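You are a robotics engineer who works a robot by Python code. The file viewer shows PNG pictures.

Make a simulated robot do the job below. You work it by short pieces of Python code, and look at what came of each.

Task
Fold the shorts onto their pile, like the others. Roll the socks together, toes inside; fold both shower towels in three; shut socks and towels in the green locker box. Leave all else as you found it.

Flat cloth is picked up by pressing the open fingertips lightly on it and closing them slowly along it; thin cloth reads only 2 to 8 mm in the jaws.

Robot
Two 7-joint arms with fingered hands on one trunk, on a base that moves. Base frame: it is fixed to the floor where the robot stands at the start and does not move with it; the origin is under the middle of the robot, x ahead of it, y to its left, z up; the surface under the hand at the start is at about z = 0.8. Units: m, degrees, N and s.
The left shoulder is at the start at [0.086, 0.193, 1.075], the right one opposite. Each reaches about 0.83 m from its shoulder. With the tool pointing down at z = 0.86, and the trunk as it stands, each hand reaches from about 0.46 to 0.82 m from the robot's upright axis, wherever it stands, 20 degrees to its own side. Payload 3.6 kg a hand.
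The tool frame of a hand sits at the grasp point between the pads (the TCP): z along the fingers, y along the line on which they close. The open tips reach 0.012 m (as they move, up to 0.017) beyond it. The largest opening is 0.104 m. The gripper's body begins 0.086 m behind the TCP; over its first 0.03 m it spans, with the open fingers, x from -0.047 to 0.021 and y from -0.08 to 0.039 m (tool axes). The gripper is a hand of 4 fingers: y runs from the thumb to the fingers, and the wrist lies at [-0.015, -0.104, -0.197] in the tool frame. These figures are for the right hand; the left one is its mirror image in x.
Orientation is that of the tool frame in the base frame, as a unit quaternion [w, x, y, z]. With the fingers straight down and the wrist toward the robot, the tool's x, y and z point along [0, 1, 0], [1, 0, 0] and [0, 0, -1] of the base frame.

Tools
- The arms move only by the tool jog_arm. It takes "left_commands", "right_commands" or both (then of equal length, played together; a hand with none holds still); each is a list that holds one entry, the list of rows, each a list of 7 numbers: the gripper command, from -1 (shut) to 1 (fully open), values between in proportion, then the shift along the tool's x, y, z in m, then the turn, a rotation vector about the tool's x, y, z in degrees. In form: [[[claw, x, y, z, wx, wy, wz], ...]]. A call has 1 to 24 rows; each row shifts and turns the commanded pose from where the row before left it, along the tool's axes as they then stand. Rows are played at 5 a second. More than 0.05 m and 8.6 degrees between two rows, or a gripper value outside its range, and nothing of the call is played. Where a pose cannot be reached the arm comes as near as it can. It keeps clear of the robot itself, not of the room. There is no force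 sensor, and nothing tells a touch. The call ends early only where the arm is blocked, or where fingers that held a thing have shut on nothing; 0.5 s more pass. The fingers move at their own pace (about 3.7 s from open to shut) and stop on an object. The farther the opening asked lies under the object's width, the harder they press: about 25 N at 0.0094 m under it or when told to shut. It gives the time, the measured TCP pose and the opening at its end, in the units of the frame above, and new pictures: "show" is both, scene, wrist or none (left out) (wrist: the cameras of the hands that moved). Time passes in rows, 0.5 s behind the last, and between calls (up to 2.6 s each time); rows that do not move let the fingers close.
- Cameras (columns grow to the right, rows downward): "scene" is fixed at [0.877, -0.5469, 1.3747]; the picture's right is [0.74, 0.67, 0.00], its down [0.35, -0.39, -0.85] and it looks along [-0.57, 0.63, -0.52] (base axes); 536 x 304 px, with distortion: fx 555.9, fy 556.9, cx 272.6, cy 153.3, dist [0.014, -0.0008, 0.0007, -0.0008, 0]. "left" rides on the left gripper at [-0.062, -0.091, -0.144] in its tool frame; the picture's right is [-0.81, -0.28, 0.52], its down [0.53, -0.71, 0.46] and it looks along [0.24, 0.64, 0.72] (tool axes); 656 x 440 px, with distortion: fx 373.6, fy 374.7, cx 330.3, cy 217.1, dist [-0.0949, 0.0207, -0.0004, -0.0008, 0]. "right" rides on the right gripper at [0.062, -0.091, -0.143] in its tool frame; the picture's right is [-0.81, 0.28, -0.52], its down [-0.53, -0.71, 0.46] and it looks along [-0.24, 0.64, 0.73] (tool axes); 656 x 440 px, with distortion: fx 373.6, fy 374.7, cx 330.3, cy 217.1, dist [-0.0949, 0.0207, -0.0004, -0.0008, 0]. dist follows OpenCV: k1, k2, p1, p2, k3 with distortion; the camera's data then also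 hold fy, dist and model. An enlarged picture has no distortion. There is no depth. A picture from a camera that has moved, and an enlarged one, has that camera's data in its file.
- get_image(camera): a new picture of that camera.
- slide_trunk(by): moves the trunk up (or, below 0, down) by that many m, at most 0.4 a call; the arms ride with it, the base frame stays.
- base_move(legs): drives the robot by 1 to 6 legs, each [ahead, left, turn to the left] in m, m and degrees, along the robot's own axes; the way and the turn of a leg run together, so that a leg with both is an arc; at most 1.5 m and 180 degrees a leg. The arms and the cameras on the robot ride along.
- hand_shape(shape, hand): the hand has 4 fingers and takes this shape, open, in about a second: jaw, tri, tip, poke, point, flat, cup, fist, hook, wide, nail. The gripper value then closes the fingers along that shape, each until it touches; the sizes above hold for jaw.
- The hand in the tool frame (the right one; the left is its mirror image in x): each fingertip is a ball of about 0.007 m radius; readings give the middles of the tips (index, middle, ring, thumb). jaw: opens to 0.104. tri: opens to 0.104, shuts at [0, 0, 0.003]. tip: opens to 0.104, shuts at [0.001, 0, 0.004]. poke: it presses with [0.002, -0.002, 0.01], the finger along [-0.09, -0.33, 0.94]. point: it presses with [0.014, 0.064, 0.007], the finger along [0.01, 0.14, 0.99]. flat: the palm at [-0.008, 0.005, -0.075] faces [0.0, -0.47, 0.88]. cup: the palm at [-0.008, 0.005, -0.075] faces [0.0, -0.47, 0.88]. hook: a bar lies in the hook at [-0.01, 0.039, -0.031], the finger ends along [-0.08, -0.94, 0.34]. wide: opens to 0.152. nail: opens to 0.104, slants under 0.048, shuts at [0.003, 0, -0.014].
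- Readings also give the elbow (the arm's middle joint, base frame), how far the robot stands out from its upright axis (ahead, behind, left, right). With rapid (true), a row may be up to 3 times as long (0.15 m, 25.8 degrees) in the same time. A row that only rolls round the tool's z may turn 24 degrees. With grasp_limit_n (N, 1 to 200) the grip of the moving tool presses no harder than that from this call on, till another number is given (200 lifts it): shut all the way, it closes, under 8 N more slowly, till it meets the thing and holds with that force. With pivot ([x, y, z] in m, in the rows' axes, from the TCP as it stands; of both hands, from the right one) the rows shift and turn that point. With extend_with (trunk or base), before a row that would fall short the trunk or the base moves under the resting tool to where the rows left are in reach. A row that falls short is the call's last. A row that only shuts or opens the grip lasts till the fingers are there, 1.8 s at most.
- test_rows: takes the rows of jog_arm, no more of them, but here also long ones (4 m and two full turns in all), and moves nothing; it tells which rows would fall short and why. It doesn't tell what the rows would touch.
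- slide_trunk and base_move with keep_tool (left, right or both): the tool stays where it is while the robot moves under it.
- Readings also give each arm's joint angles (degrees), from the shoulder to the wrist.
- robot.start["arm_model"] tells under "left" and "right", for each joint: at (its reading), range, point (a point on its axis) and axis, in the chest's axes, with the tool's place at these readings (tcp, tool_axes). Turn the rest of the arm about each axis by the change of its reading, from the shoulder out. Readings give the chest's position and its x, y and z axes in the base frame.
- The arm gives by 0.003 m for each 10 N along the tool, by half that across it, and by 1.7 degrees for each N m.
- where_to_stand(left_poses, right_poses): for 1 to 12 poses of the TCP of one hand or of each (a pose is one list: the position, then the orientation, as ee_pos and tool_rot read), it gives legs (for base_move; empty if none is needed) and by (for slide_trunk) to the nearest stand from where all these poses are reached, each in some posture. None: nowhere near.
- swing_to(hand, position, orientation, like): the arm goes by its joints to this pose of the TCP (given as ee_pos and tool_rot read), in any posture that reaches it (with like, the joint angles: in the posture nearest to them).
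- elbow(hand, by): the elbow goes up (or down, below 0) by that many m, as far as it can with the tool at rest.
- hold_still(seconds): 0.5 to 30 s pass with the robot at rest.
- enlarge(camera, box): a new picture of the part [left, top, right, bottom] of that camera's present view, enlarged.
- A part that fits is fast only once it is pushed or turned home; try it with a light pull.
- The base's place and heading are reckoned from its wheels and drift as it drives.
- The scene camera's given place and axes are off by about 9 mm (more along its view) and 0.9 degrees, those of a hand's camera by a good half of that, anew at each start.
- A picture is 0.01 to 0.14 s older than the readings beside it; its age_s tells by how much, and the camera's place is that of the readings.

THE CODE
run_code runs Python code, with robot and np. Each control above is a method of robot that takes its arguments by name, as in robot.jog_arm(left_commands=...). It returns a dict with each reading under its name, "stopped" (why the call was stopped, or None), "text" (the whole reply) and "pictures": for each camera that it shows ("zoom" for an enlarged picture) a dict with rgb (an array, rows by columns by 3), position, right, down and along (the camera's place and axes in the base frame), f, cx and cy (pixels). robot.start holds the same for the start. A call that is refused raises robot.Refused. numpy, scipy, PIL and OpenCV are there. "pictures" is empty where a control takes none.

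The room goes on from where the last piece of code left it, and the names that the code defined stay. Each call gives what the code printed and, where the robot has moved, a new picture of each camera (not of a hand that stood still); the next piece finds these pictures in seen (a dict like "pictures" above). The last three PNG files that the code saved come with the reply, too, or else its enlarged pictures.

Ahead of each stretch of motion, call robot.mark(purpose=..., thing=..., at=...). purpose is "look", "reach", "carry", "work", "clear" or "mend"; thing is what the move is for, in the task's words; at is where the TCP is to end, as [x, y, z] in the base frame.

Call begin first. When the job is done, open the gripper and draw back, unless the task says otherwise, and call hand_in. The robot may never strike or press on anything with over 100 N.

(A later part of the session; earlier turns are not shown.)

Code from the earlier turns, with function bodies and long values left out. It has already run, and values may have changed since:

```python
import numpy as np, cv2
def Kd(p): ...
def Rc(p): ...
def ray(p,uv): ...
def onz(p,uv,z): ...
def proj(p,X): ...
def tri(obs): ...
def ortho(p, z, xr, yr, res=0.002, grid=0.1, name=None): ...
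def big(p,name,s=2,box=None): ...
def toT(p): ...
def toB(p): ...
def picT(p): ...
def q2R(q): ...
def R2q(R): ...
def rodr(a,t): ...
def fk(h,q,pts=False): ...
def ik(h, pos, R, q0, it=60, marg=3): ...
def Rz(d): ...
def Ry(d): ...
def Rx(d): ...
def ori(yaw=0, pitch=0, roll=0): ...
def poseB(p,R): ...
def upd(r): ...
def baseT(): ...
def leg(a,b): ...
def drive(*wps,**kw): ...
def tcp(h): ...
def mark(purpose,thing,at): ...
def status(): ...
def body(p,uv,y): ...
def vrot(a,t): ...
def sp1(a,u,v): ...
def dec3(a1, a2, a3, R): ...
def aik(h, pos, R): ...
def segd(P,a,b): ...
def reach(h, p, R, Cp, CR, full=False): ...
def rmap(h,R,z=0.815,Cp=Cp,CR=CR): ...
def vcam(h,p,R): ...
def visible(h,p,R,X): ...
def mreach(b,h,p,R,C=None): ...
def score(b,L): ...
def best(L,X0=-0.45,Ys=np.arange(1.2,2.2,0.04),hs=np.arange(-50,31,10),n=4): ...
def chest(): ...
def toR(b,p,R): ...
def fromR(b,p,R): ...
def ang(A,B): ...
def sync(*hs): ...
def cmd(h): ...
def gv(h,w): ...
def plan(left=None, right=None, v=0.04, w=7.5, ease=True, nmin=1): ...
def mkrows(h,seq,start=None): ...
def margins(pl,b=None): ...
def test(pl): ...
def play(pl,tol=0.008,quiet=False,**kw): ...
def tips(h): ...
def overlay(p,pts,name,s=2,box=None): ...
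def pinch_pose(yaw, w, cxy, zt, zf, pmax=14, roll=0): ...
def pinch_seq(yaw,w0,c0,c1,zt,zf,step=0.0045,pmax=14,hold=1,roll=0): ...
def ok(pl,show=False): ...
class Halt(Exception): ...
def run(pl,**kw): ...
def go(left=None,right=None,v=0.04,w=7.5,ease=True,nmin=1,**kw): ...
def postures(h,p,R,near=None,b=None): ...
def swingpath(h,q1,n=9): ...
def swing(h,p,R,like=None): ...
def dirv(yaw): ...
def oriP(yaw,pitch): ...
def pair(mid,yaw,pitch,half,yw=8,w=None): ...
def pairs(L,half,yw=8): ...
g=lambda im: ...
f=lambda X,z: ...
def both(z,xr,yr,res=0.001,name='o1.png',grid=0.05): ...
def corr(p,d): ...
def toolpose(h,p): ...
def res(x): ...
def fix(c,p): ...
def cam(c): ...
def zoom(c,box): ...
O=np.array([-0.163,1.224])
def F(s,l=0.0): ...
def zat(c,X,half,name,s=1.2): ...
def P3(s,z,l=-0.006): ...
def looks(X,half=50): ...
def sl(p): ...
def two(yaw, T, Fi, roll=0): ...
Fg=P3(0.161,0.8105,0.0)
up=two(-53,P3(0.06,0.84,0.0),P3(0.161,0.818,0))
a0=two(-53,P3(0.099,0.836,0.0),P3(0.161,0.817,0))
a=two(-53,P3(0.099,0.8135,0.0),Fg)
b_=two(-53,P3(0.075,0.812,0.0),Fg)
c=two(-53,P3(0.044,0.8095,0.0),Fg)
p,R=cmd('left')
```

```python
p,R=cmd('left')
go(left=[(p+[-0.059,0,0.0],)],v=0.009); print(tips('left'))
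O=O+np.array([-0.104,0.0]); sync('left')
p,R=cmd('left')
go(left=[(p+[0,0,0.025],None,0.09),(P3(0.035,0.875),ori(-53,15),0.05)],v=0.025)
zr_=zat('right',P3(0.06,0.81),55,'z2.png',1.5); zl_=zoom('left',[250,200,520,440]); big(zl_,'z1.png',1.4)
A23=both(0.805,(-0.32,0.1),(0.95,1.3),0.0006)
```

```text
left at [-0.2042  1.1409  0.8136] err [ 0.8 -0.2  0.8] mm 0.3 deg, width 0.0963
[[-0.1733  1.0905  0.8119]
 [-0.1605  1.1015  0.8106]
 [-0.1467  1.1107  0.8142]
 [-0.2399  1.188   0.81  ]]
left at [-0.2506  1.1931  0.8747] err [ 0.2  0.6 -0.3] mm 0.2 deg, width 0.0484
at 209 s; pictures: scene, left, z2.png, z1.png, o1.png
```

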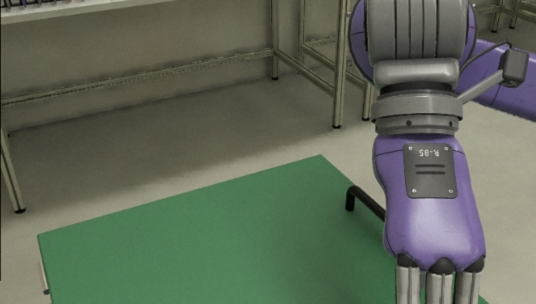

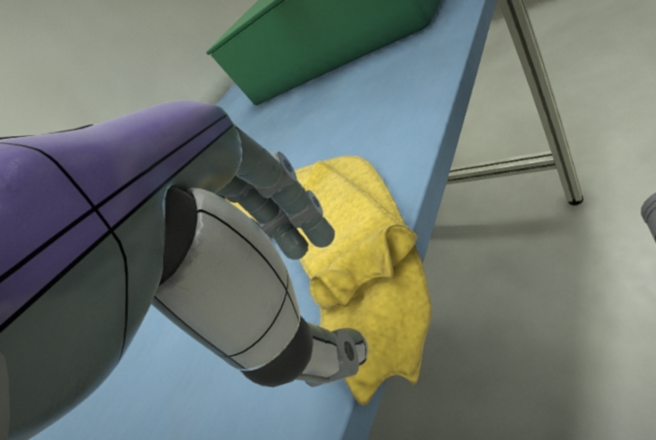

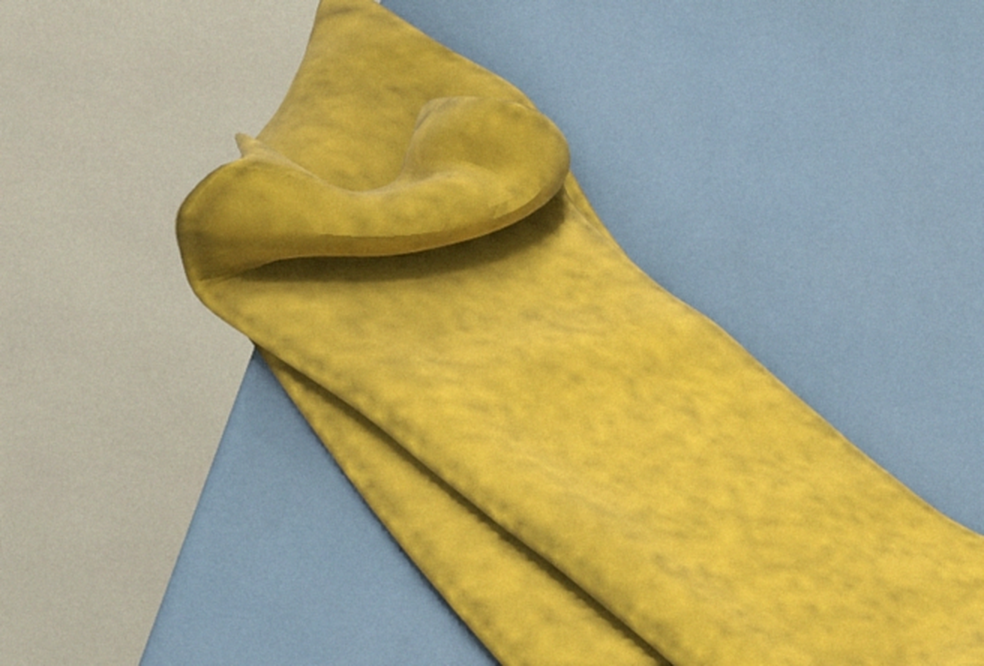

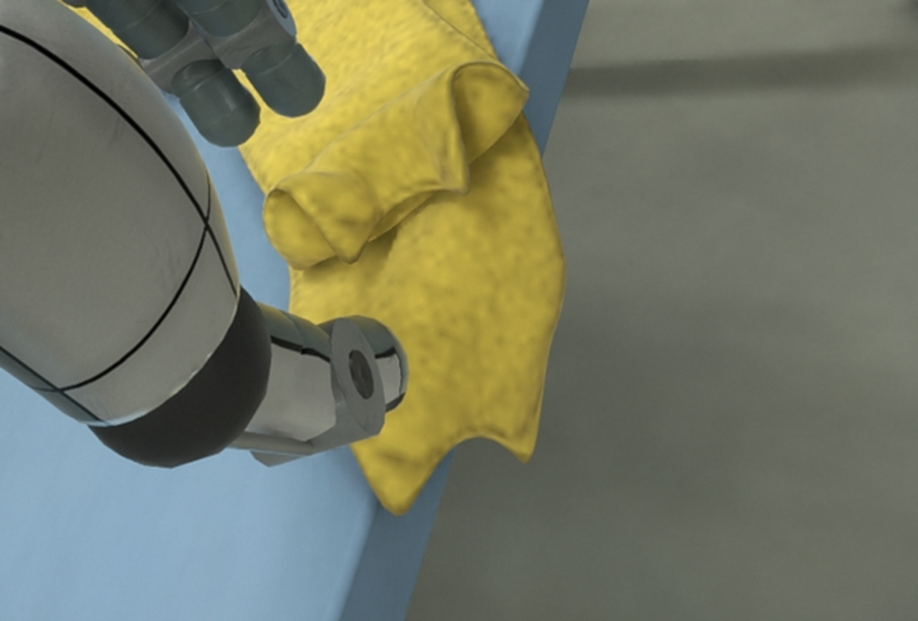

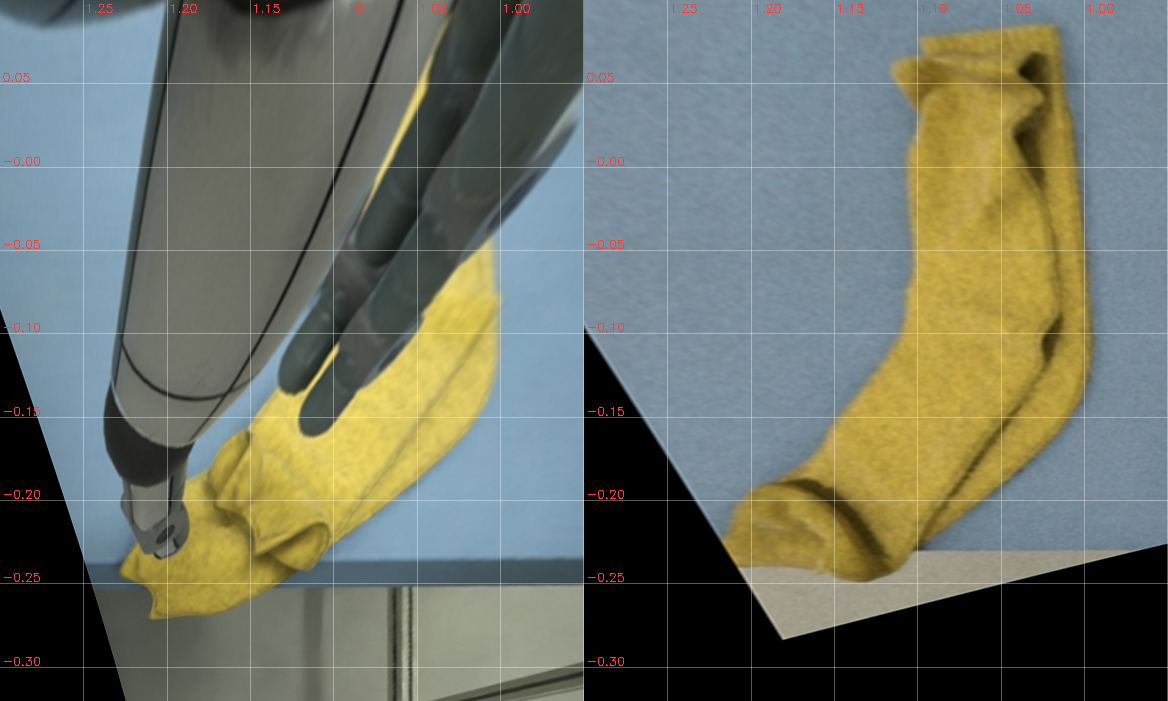

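```python
sync('left')
def byT(T,yaw,pitch,w):
    R=ori(yaw,pitch); return np.array(T,float)-R@np.array([0,-(w+0.014)/2,0.003]),R,w
way=[byT([-0.288,1.243,0.815],-47,38,0.08),byT([-0.268,1.221,0.770],-47,46,0.082),byT([-0.2485,1.198,0.769],-47,47,0.082),byT([-0.2475,1.196,0.813],-48,30,0.075)]
for w_ in way: print(w_[0], 'fingers',sl(w_[0]+w_[1]@np.array([0,(w_[2]+0.014)/2,0.004])),'thumb base',w_[0]+w_[1]@np.array([0,-0.06,-0.07]),'cam',w_[0]+w_[1]@np.array([-0.062,-0.091,-0.144]),'wrist',w_[0]+w_[1]@np.array([0.015,-0.104,-0.197]))
pl=plan(left=way,v=[0.03,0.02,0.012,0.012],w=6); print(ok(pl,True))
```

```text
[-0.264   1.2173  0.8463] fingers [0.0465 0.0025 0.8721] thumb base [-0.3256  1.2834  0.8645] cam [-0.4187  1.2923  0.9037] wrist [-0.3916  1.3761  0.9375]
[-0.2467  1.1982  0.8066] fingers [0.0688 0.0044 0.8384] thumb base [-0.3095  1.2655  0.8121] cam [-0.4058  1.2779  0.8412] wrist [-0.3817  1.3649  0.8686]
[-0.2277  1.1757  0.8062] fingers [0.0977 0.006  0.8385] thumb base [-0.2905  1.243   0.81  ] cam [-0.3872  1.2558  0.8378] wrist [-0.3633  1.3431  0.8644]
[-0.2227  1.1685  0.8378] fingers [0.1114 0.0055 0.8566] thumb base [-0.2809  1.2331  0.8685] cam [-0.3697  1.2391  0.9171] wrist [-0.3377  1.3186  0.9565]
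left 15 rows, margins [11, 12, 14, 15, 16, 18, 21, 24, 22, 21, 19, 23, 19, 15, 14]
TEST: left hand would fall short: row 7, 8, 9, 10, 11 (row 7: joint 3, 5 at its end (1 is at the shoulder); short by 0.003 m and 1.0 degrees; another posture of the arm reaches the last pose; with extend_with the robot looks for a place from which the rows are in reach)
left fingertips at the last pose, as now bent (base frame): [[1.146, -0.195, 0.849], [1.151, -0.211, 0.85], [1.158, -0.226, 0.854], [1.197, -0.181, 0.82]]
False
at 209 s; pictures: scene
```

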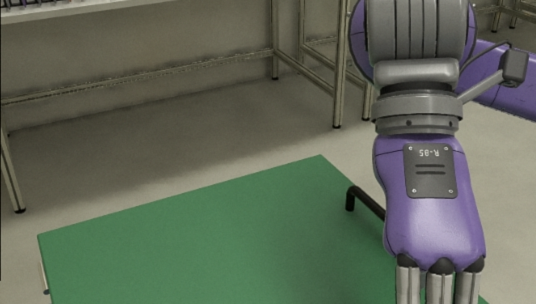

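```python
status(); Cp,CR=chest()
L=[('left',w_[0],w_[1]) for w_ in way]+[('left',P3(0.12,0.83),ori(-53,-50)),('left',P3(0.2,0.84),ori(-45,-50)),('left',P3(0.15,0.82),ori(-53,30))]
for X0 in (-0.62,-0.66,-0.70): print(X0,best(L,X0,Ys=np.arange(0.85,1.4,0.05),hs=np.arange(-30,21,10),n=6))
for x in postures('left',*tcp('left'))[::2]: print(x)
```

```text
t 209.4 base [-0.5583  0.9066 18.4   ] chest [-0.4914  0.9256  1.0865] trunk [-0.306, 0.23]
left [-0.2506  1.1931  0.8747] z [ 0.1546 -0.2048 -0.9665] y [ 0.5836 -0.7705  0.2566] w 0.0484 q [96.0, 88.8, -69.7, 132.5, 117.5, -41.2, -44.0] elb [-0.6009  1.4201  1.068 ]
right [-0.0207  0.7659  1.0404] z [ 0.0013 -0.0015 -1.    ] y [ 0.4703  0.8825 -0.0007] w 0.0593 q [146.9, 79.1, -85.0, 107.7, 110.5, -78.3, -11.1] elb [-0.2455  0.4874  1.112 ]
-0.62 [(20.8, 0.9, 10), (19.8, 0.85, 20), (19.6, 0.85, -20), (19.1, 0.85, -30), (18.7, 0.85, 10), (18.6, 0.85, -10)]
-0.66 [(22.1, 0.85, 10), (20.9, 0.95, 10), (19.7, 0.85, 0), (19.5, 0.9, -20), (19.4, 0.85, 20), (19.2, 0.9, -10)]
-0.7 [(21.6, 0.85, 0), (20.9, 0.85, 10), (20.7, 0.85, -10), (20.2, 0.9, 0), (20.1, 0.95, 0), (20.0, 0.85, -20)]
([37, 84, -8, 133, 113, -47, -40], 11, [0.118, 0.499, 1.039])
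([168, -10, 142, 133, -94, -85, -171], 1, [0.327, 0.154, 1.273])
([160, -18, 135, 133, -90, -96, -171], 0, [0.343, 0.114, 1.239])
([48, 21, 20, 133, 84, -114, -31], 1, [0.181, 0.312, 0.803])
([44, 31, 16, 133, 88, -102, -30], 11, [0.16, 0.358, 0.822])
([41, 42, 12, 133, 92, -91, -30], 11, [0.142, 0.401, 0.851])
([38, 52, 9, 133, 96, -80, -31], 11, [0.128, 0.438, 0.889])
([35, 62, 5, 133, 100, -68, -33], 11, [0.12, 0.467, 0.934])
([34, 73, 1, 133, 106, -57, -36], 11, [0.116, 0.488, 0.985])
([11, 95, 12, 133, 123, -37, -48], 11, [0.125, 0.5, 1.093])
([18, 105, 0, 133, 138, -28, -62], 11, [0.138, 0.491, 1.145])
([17, 116, -4, 133, 163, -22, -85], 0, [0.154, 0.472, 1.194])
([12, 137, -12, 133, -139, -28, -139], 10, [0.197, 0.408, 1.271])
([9, 147, -15, 133, -123, -36, -153], 0, [0.222, 0.366, 1.296])
at 209 s; pictures: none, as the robot has not moved
```

```python
mark('reach','socks',[-0.228,1.176,0.806])
r=drive((-0.645,0.915,14)); sync(); status()
A24=both(0.8015,(-0.32,0.1),(0.95,1.3),0.0006)
zr_=zat('right',P3(0.06,0.81),45,'z2.png',1.5)
```

```text
legs [[-0.081, 0.032, -4.4]] base [-0.6365  0.9101 13.8   ]
t 210.8 base [-0.6365  0.9101 13.8   ] chest [-0.5742  0.9297  1.0866] trunk [-0.305, 0.231]
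left [-0.3135  1.1778  0.8749] z [ 0.1378 -0.2182 -0.9661] y [ 0.5221 -0.8129  0.2581] w 0.0499 q [95.9, 88.8, -69.7, 132.4, 117.8, -41.2, -44.1] elb [-0.6443  1.4309  1.068 ]
right [-0.117   0.7347  1.0409] z [ 0.0041 -0.0019 -1.    ] y [0.538  0.8429 0.0006] w 0.0593 q [146.9, 79.1, -85.0, 107.7, 110.5, -78.3, -11.1] elb [-0.3619  0.4738  1.112 ]
at 211 s; pictures: scene, right, left, o1.png, z2.png
```

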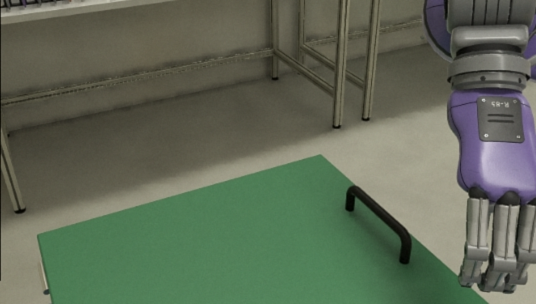

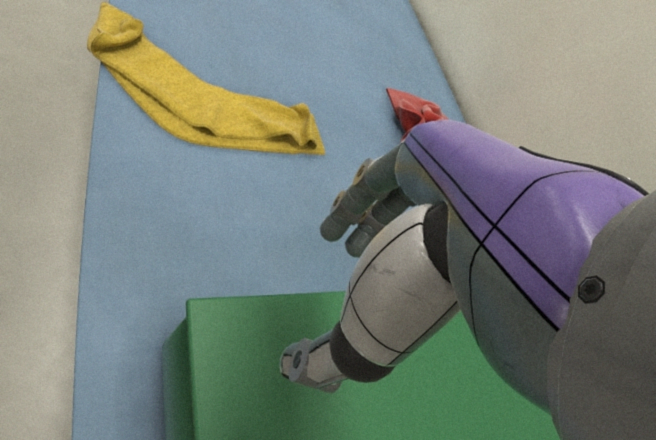

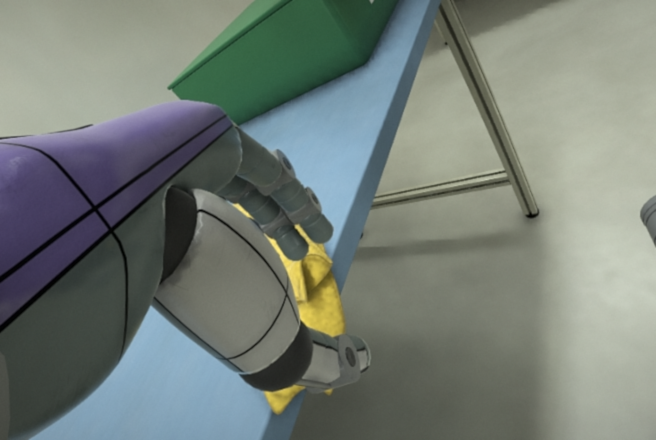

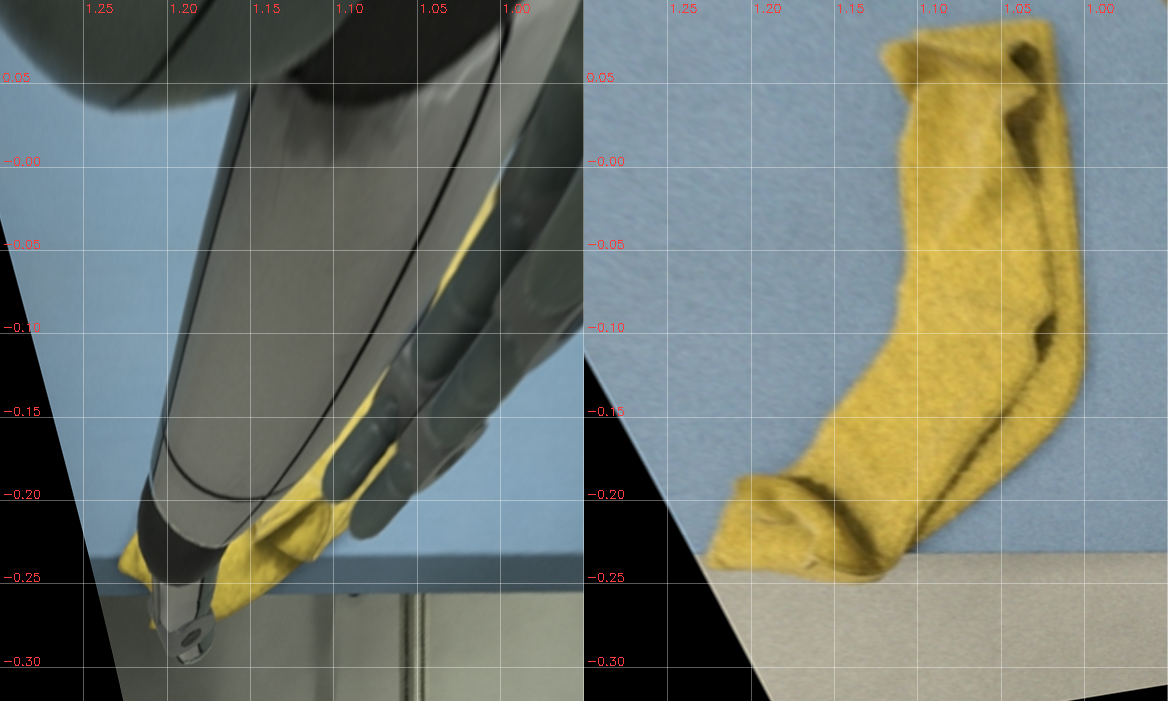

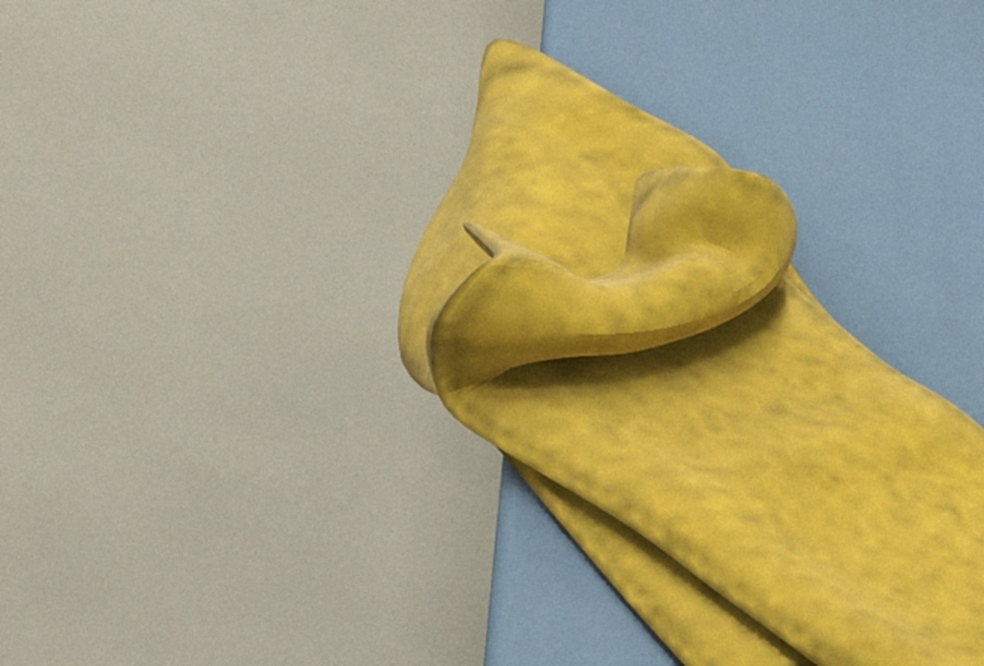

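```python
print('outer spike',tri([(A23['left'],(415,384)),(A24['left'],(332,393))]),'inner',tri([(A23['left'],(364,405)),(A24['left'],(277,414)),(zr_,np.array([497,40])/1.5)]))
print('A spike R',sl(tri([(zl_,np.array([465,191])/1.4),(zr_,np.array([466,225])/1.5)])[0]),'A spike L',sl(tri([(zl_,np.array([352,262])/1.4),(zr_,np.array([642,176])/1.5)])[0]))
print('apex',[sl(onz(zr_,np.array(a)/1.5,0.82)) for a in ((520,365),(650,345),(770,290))])
way=[byT([-0.295,1.243,0.805],-47,36,0.08),byT([-0.268,1.221,0.768],-47,46,0.082),byT([-0.2465,1.198,0.766],-47,47,0.082),byT([-0.2460,1.196,0.813],-48,30,0.075)]
pl=plan(left=way,v=[0.03,0.02,0.012,0.012],w=6); print(ok(pl,True))
```

```text
outer spike (array([-0.2491,  1.2022,  0.7671]), [4.7142446905884285e-05, 4.714244690614053e-05]) inner (array([-0.2395,  1.2285,  0.7994]), [0.001221935810769125, 0.0015643409673332838, 0.00042030670830574566])
A spike R [ 0.0733 -0.0214  0.8133] A spike L [0.0698 0.0147 0.8162]
apex [array([ 0.1128, -0.0381,  0.82  ]), array([ 0.1129, -0.0129,  0.82  ]), array([0.1045, 0.0183, 0.82  ])]
left 15 rows, margins [12, 15, 18, 20, 22, 24, 28, 21, 18, 19, 18, 22, 28, 25, 24]
True
at 211 s; pictures: scene
```

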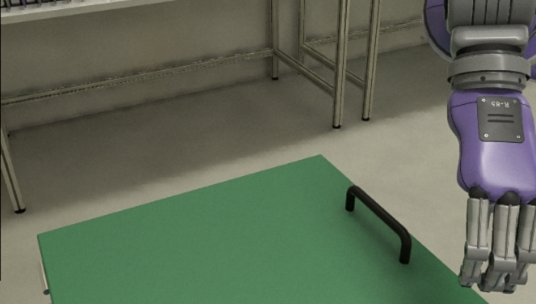

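```python
way=[byT([-0.305,1.24,0.795],-45,40,0.095),byT([-0.272,1.218,0.748],-45,53,0.102),byT([-0.240,1.190,0.748],-45,54,0.102),byT([-0.2425,1.191,0.764],-45,52,0.098),byT([-0.2445,1.192,0.782],-46,47,0.092),byT([-0.2445,1.192,0.814],-48,30,0.075)]
for w_ in way: print(w_[0], 'fingers',sl(w_[0]+w_[1]@np.array([0,(w_[2]+0.014)/2,0.004])),'thumb base',w_[0]+w_[1]@np.array([0,-0.06,-0.07]))
go(left=way,v=[0.03,0.02,0.012,0.008,0.008,0.01],w=6); print(tips('left'))
z=looks(P3(0.06,0.81),45)
```

```text
[-0.2768  1.2118  0.8323] fingers [ 0.0477 -0.009   0.8643] thumb base [-0.3412  1.2762  0.8474]
[-0.249   1.195   0.7961] fingers [0.0717 0.0022 0.84  ] thumb base [-0.3141  1.2601  0.7903]
[-0.2176  1.1676  0.7967] fingers [0.1117 0.0107 0.8413] thumb base [-0.2826  1.2326  0.7893]
[-0.2198  1.1683  0.81  ] fingers [0.1102 0.0094 0.8516] thumb base [-0.2849  1.2334  0.8058]
[-0.2209  1.1676  0.8228] fingers [0.1116 0.0076 0.8588] thumb base [-0.2849  1.2338  0.8267]
[-0.2197  1.1645  0.8388] fingers [0.1164 0.0055 0.8576] thumb base [-0.2779  1.2291  0.8695]
left 22 rows, margins [12, 13, 14, 16, 17, 19, 20, 22, 24, 21, 14, 16, 14, 15, 16, 16, 14, 20, 25, 26, 24, 24]
TEST: left hand would fall short: row 8, 9, 10, 11, 12, 13, 14, 15 (row 8: joint 5 at its end (1 is at the shoulder); short by 0.008 m and 3.0 degrees; another posture of the arm reaches the last pose; with extend_with the robot looks for a place from which the rows are in reach)
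left fingertips at the last pose, as now bent (base frame): [[1.14, -0.198, 0.851], [1.147, -0.214, 0.851], [1.154, -0.228, 0.855], [1.195, -0.182, 0.819]]
Traceback (most recent call last):
  File "code99", line 4, in <module>
    go(left=way,v=[0.03,0.02,0.012,0.008,0.008,0.01],w=6); print(tips('left'))
    ~~^^^^^^^^^^^^^^^^^^^^^^^^^^^^^^^^^^^^^^^^^^^^^^^^^^^
Halt: not in reach; nothing moved
at 211 s; pictures: scene
```

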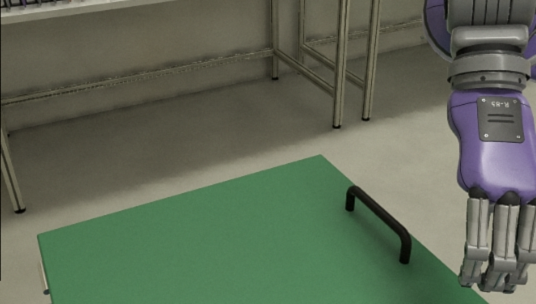

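```python
def scoop(yaw,pm):
    dd=np.r_[dirv(yaw),0]
    return [byT(np.array([-0.262,1.19,0.795])-0.05*dd,yaw,pm-8,0.095),byT(np.array([-0.252,1.19,0.749])-0.025*dd,yaw,pm,0.104),byT([-0.240,1.190,0.750],yaw,pm,0.104),byT([-0.2425,1.191,0.765],yaw,pm-2,0.10),byT([-0.2445,1.192,0.782],yaw,pm-6,0.092),byT([-0.2445,1.192,0.814],-53,25,0.07)]
for yaw,pm in ((-60,42),(-60,38),(-55,42),(-66,40)):
    way=scoop(yaw,pm); pl=plan(left=way,v=[0.03,0.02,0.012,0.008,0.008,0.01],w=6); print(yaw,pm,ok(pl))
    for w_ in way[1:4]: print('   fingers',sl(w_[0]+w_[1]@np.array([0,(w_[2]+0.014)/2,0.004])),'thumb base',w_[0]+w_[1]@np.array([0,-0.06,-0.07]))
```

```text
-60 42 True
   fingers [ 0.0991 -0.0162  0.8272] thumb base [-0.2893  1.2546  0.8026]
   fingers [ 0.1311 -0.0097  0.8282] thumb base [-0.2648  1.2329  0.8036]
   fingers [ 0.1284 -0.011   0.8375] thumb base [-0.2671  1.2336  0.819 ]
-60 38 True
   fingers [ 0.1043 -0.0168  0.8209] thumb base [-0.2874  1.2513  0.8059]
   fingers [ 0.1363 -0.0103  0.8219] thumb base [-0.2629  1.2296  0.8069]
   fingers [ 0.1332 -0.0116  0.8312] thumb base [-0.2652  1.2303  0.8223]
-55 42 True
   fingers [ 0.0995 -0.0107  0.8272] thumb base [-0.2948  1.2511  0.8026]
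   fingers [ 0.1317 -0.002   0.8282] thumb base [-0.2684  1.2306  0.8036]
   fingers [ 0.129  -0.0034  0.8375] thumb base [-0.2707  1.2313  0.819 ]
-66 40 True
   fingers [ 0.1005 -0.0233  0.8241] thumb base [-0.2816  1.2564  0.8043]
   fingers [ 0.1321 -0.0194  0.8251] thumb base [-0.2594  1.2336  0.8053]
   fingers [ 0.1292 -0.0206  0.8344] thumb base [-0.2617  1.2342  0.8207]
at 211 s; pictures: scene
```

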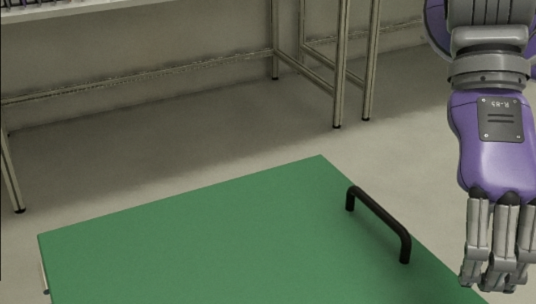

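```python
for pm in (45,44,43,42):
    pl=plan(left=scoop(-55,pm),v=[0.03,0.02,0.012,0.008,0.008,0.01],w=6)
    if ok(pl): break
print(pm); play(pl); print(tips('left'))
z=looks(P3(0.06,0.81),45)
```

```text
45
left at [-0.222   1.1631  0.8346] err [0.4 0.5 0.1] mm 0.3 deg, width 0.0702
[[-0.2006  1.1245  0.851 ]
 [-0.1894  1.1376  0.8489]
 [-0.1775  1.1481  0.8528]
 [-0.2418  1.1885  0.8159]]
at 216 s; pictures: scene, left, z1.png, z2.png
```

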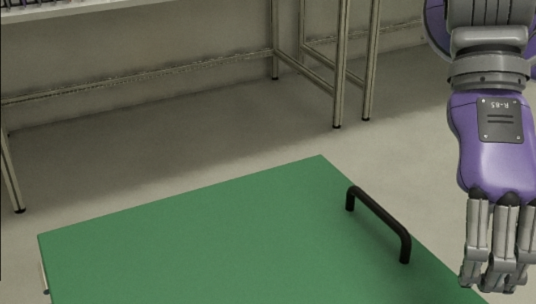

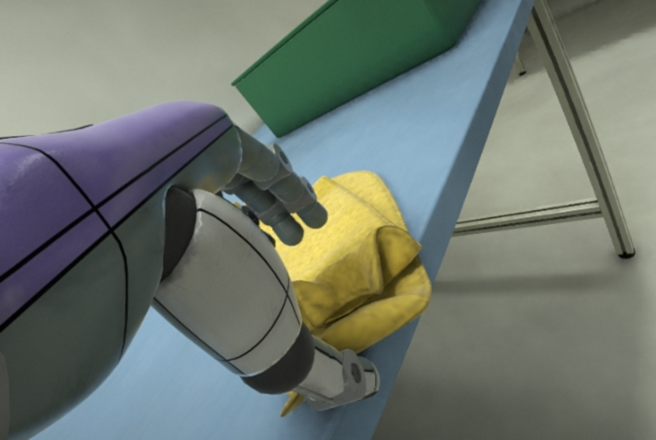

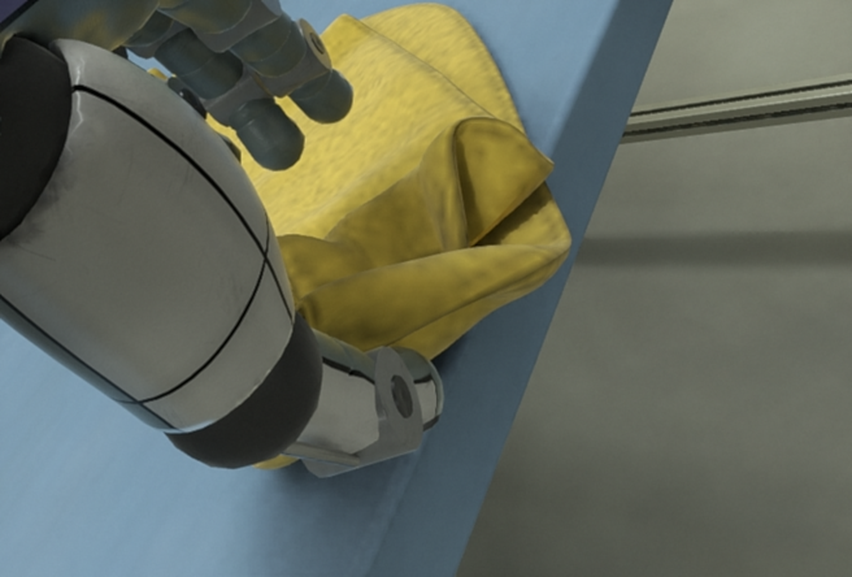

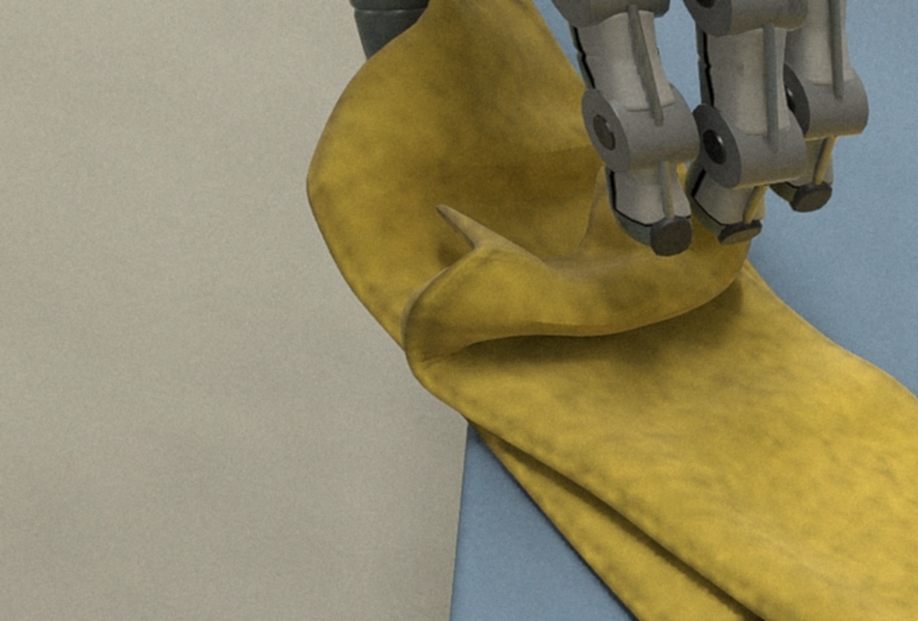

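```python
zl_=zoom('left',[260,250,450,430]); big(zl_,'z1.png',1.6)
zr_=zoom('right',[60,0,170,75]); big(zr_,'z2.png',1.6)
print(sl(tips('left')[3]))
```

```text
[ 0.0435 -0.0012  0.8159]
at 216 s; pictures: z1.png, z2.png
```

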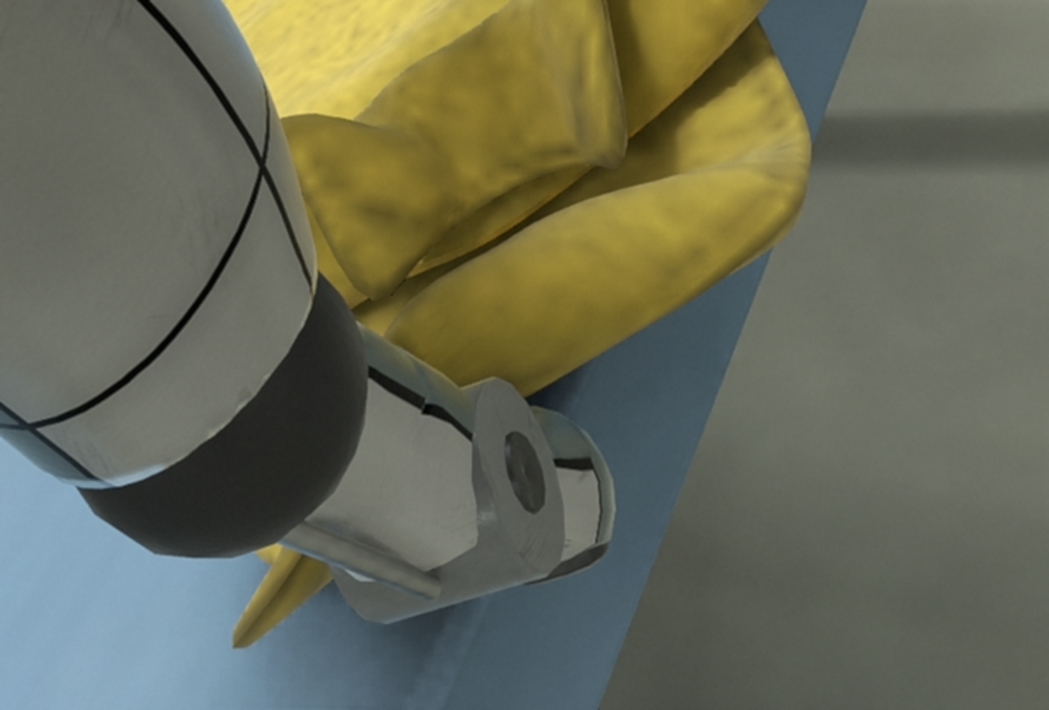

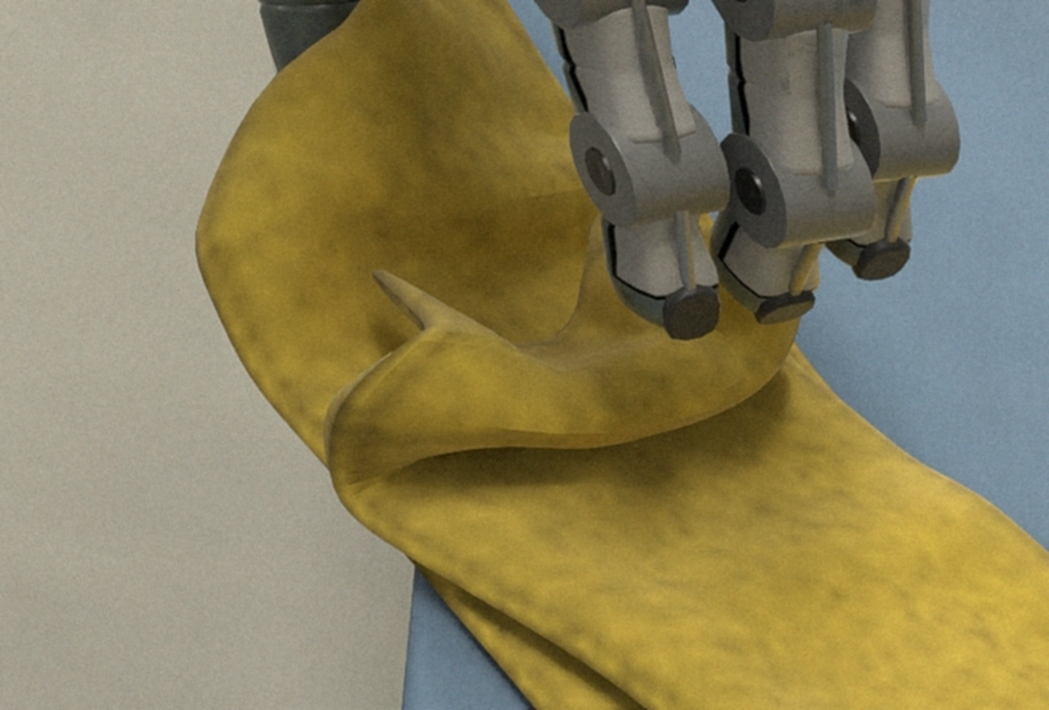

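```python
sync('left')
mark('work','socks',P3(0.105,0.825))
L0=-0.003
Fg=P3(0.130,0.8145,L0)
go(left=[two(-53,P3(0.052,0.818,L0),P3(0.131,0.826,L0)),two(-53,P3(0.061,0.823,L0),Fg),two(-53,P3(0.074,0.833,L0),Fg)],v=0.008,w=5); print([sl(t) for t in tips('left')])
z=looks(P3(0.09,0.82),45)
```

```text
left at [-0.2078  1.1399  0.8271] err [-0.4 -0.  -0.1] mm 0.4 deg, width 0.0445
[array([ 0.1298, -0.0093,  0.8147]), array([0.1321, 0.0076, 0.8139]), array([0.1301, 0.0238, 0.8189]), array([ 0.076 , -0.0042,  0.8323])]
at 219 s; pictures: scene, left, z1.png, z2.png
```

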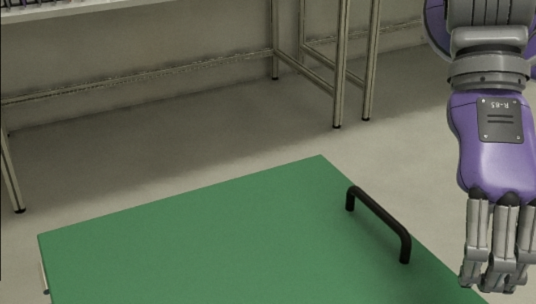

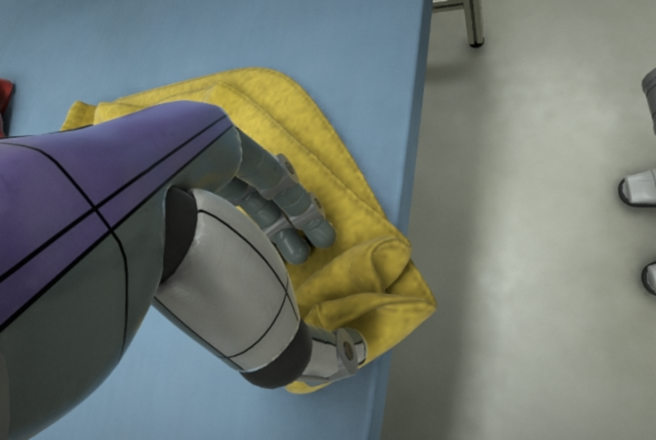

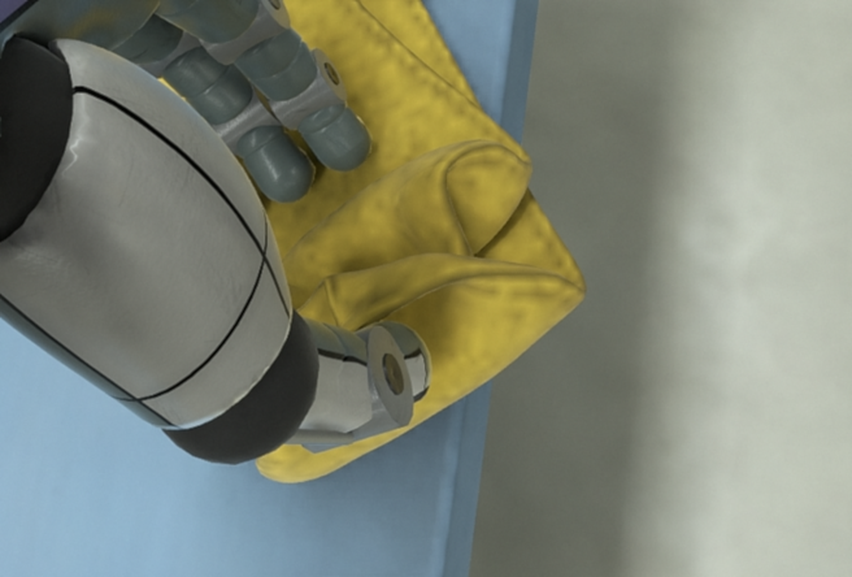

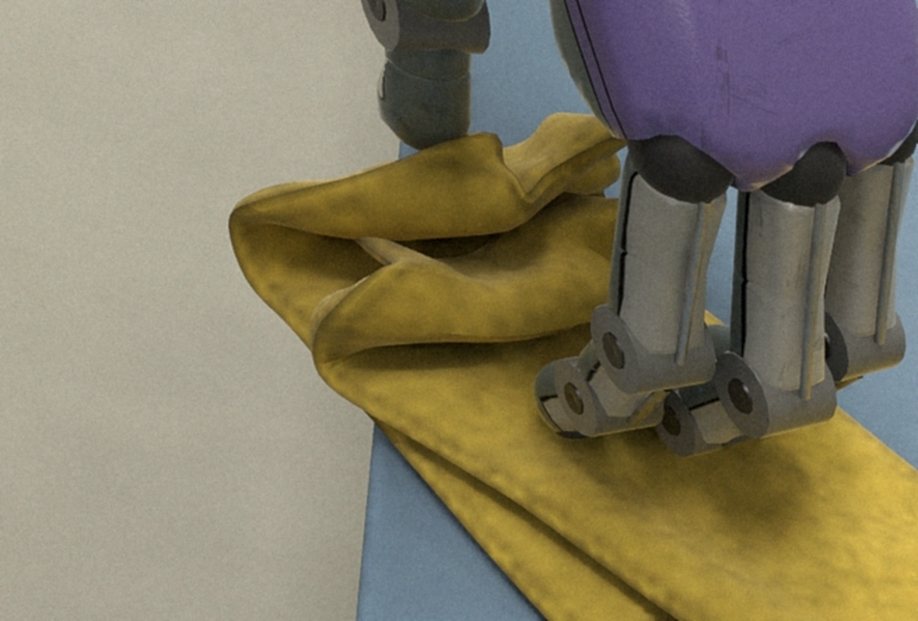

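```python
go(left=[two(-53,P3(0.086,0.829,L0),Fg),two(-53,P3(0.098,0.823,L0),P3(0.132,0.8145,L0))],v=0.006,w=5); print([sl(t) for t in tips('left')])
z=looks(P3(0.09,0.82),40)
```

```text
left at [-0.2005  1.1289  0.8216] err [-0.8 -0.8 -0.7] mm 0.3 deg, width 0.0218
[array([ 0.131 , -0.0107,  0.8138]), array([0.1329, 0.0064, 0.8138]), array([0.1307, 0.0235, 0.8185]), array([ 0.1003, -0.0043,  0.8223])]
at 221 s; pictures: scene, left, z1.png, z2.png
```

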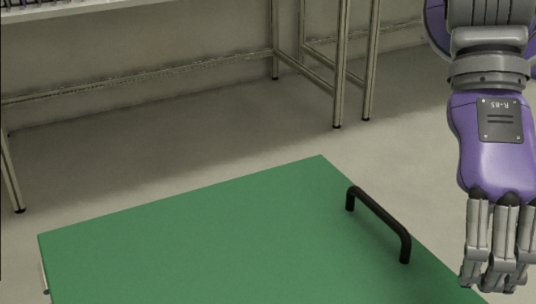

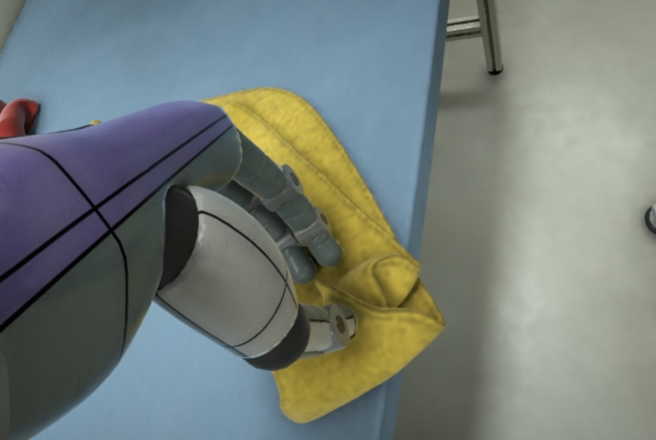

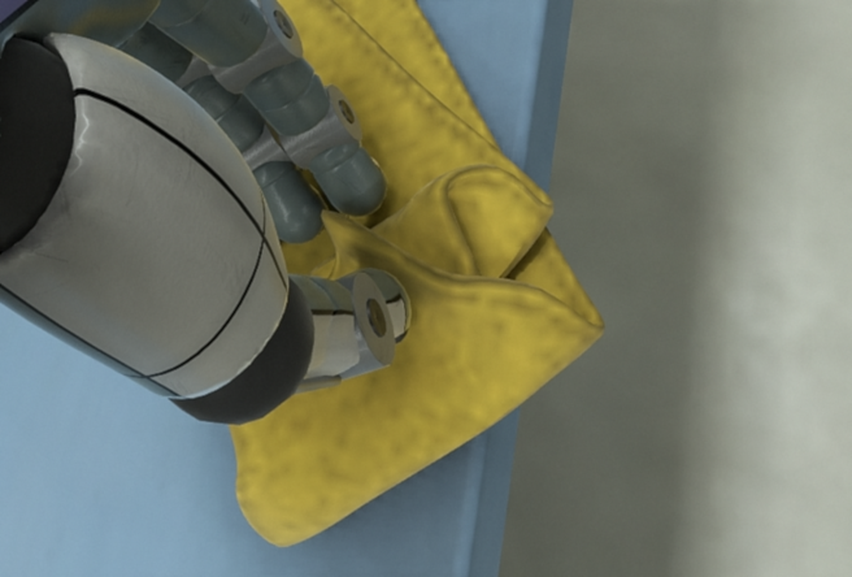

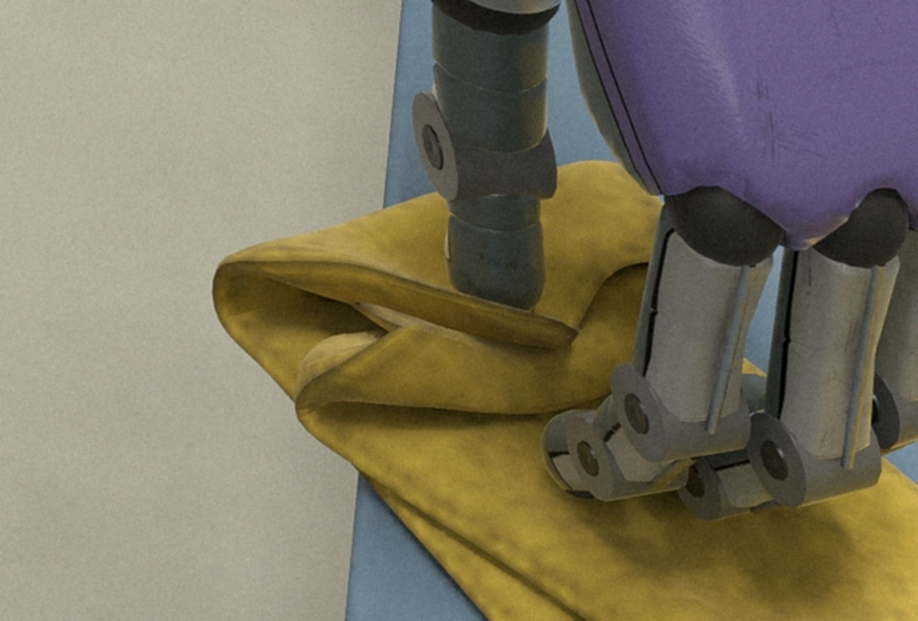

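```python
go(left=[two(-53,P3(0.088,0.825,L0),P3(0.131,0.830,L0)),two(-53,P3(0.078,0.825,L0),P3(0.116,0.839,L0)),two(-53,P3(0.074,0.826,L0),P3(0.103,0.826,L0)),
         two(-53,P3(0.058,0.829,L0),P3(0.103,0.824,L0)),two(-53,P3(0.043,0.820,L0),P3(0.103,0.824,L0)),two(-53,P3(0.047,0.8095,L0),P3(0.103,0.824,L0))],v=0.008,w=6); print([sl(t) for t in tips('left')])
z=looks(P3(0.09,0.82),40)
```

```text
left at [-0.2251  1.1627  0.8195] err [-0.3 -0.4 -0.7] mm 0.5 deg, width 0.0437
[array([ 0.1032, -0.0098,  0.823 ]), array([0.1023, 0.0074, 0.8234]), array([0.1036, 0.0249, 0.826 ]), array([ 0.0463, -0.0034,  0.8087])]
at 225 s; pictures: scene, left, z1.png, z2.png
```

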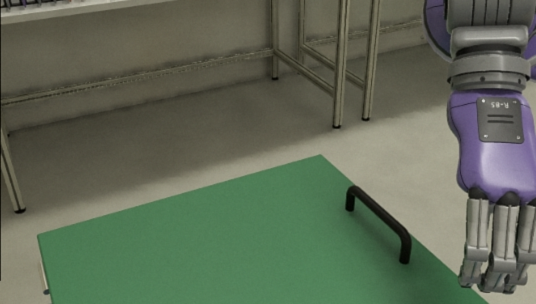

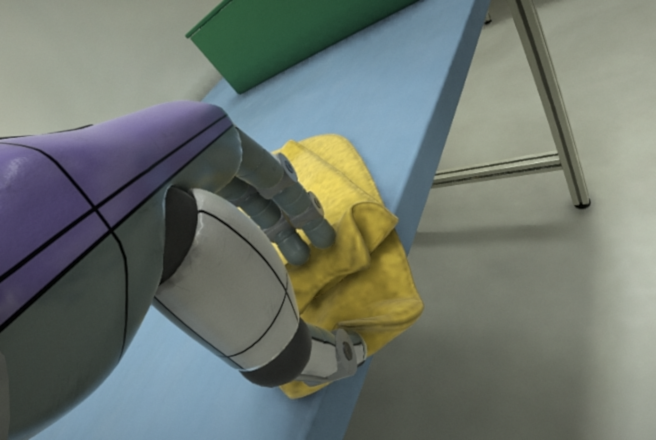

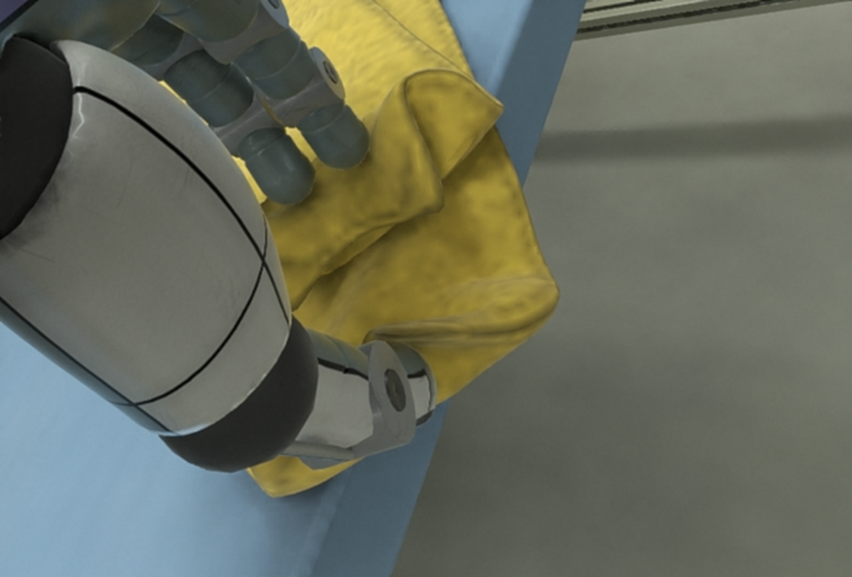

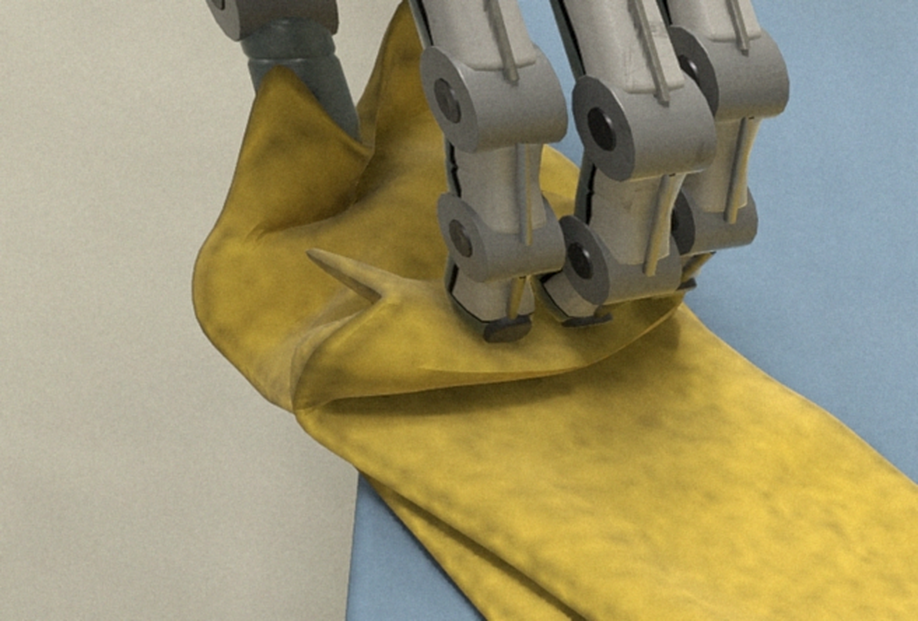

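```python
sync('left')
mark('mend','socks',P3(0.10,0.825))
go(left=[two(-53,P3(0.066,0.8098,L0),P3(0.106,0.823,L0)),two(-53,P3(0.069,0.820,L0),P3(0.118,0.832,L0)),two(-53,P3(0.078,0.827,L0),P3(0.126,0.848,L0)),two(-53,P3(0.087,0.8165,L0),P3(0.124,0.842,L0))],v=0.006,w=5); print([sl(t) for t in tips('left')])
z=looks(P3(0.09,0.82),40)
```

```text
left at [-0.2073  1.1394  0.8325] err [-0.1 -0.2  0.3] mm 0.2 deg, width 0.0277
[array([ 0.1238, -0.0094,  0.8419]), array([0.1236, 0.0083, 0.8425]), array([0.1219, 0.0246, 0.8453]), array([ 0.0877, -0.0033,  0.8154])]
at 228 s; pictures: scene, left, z1.png, z2.png
```

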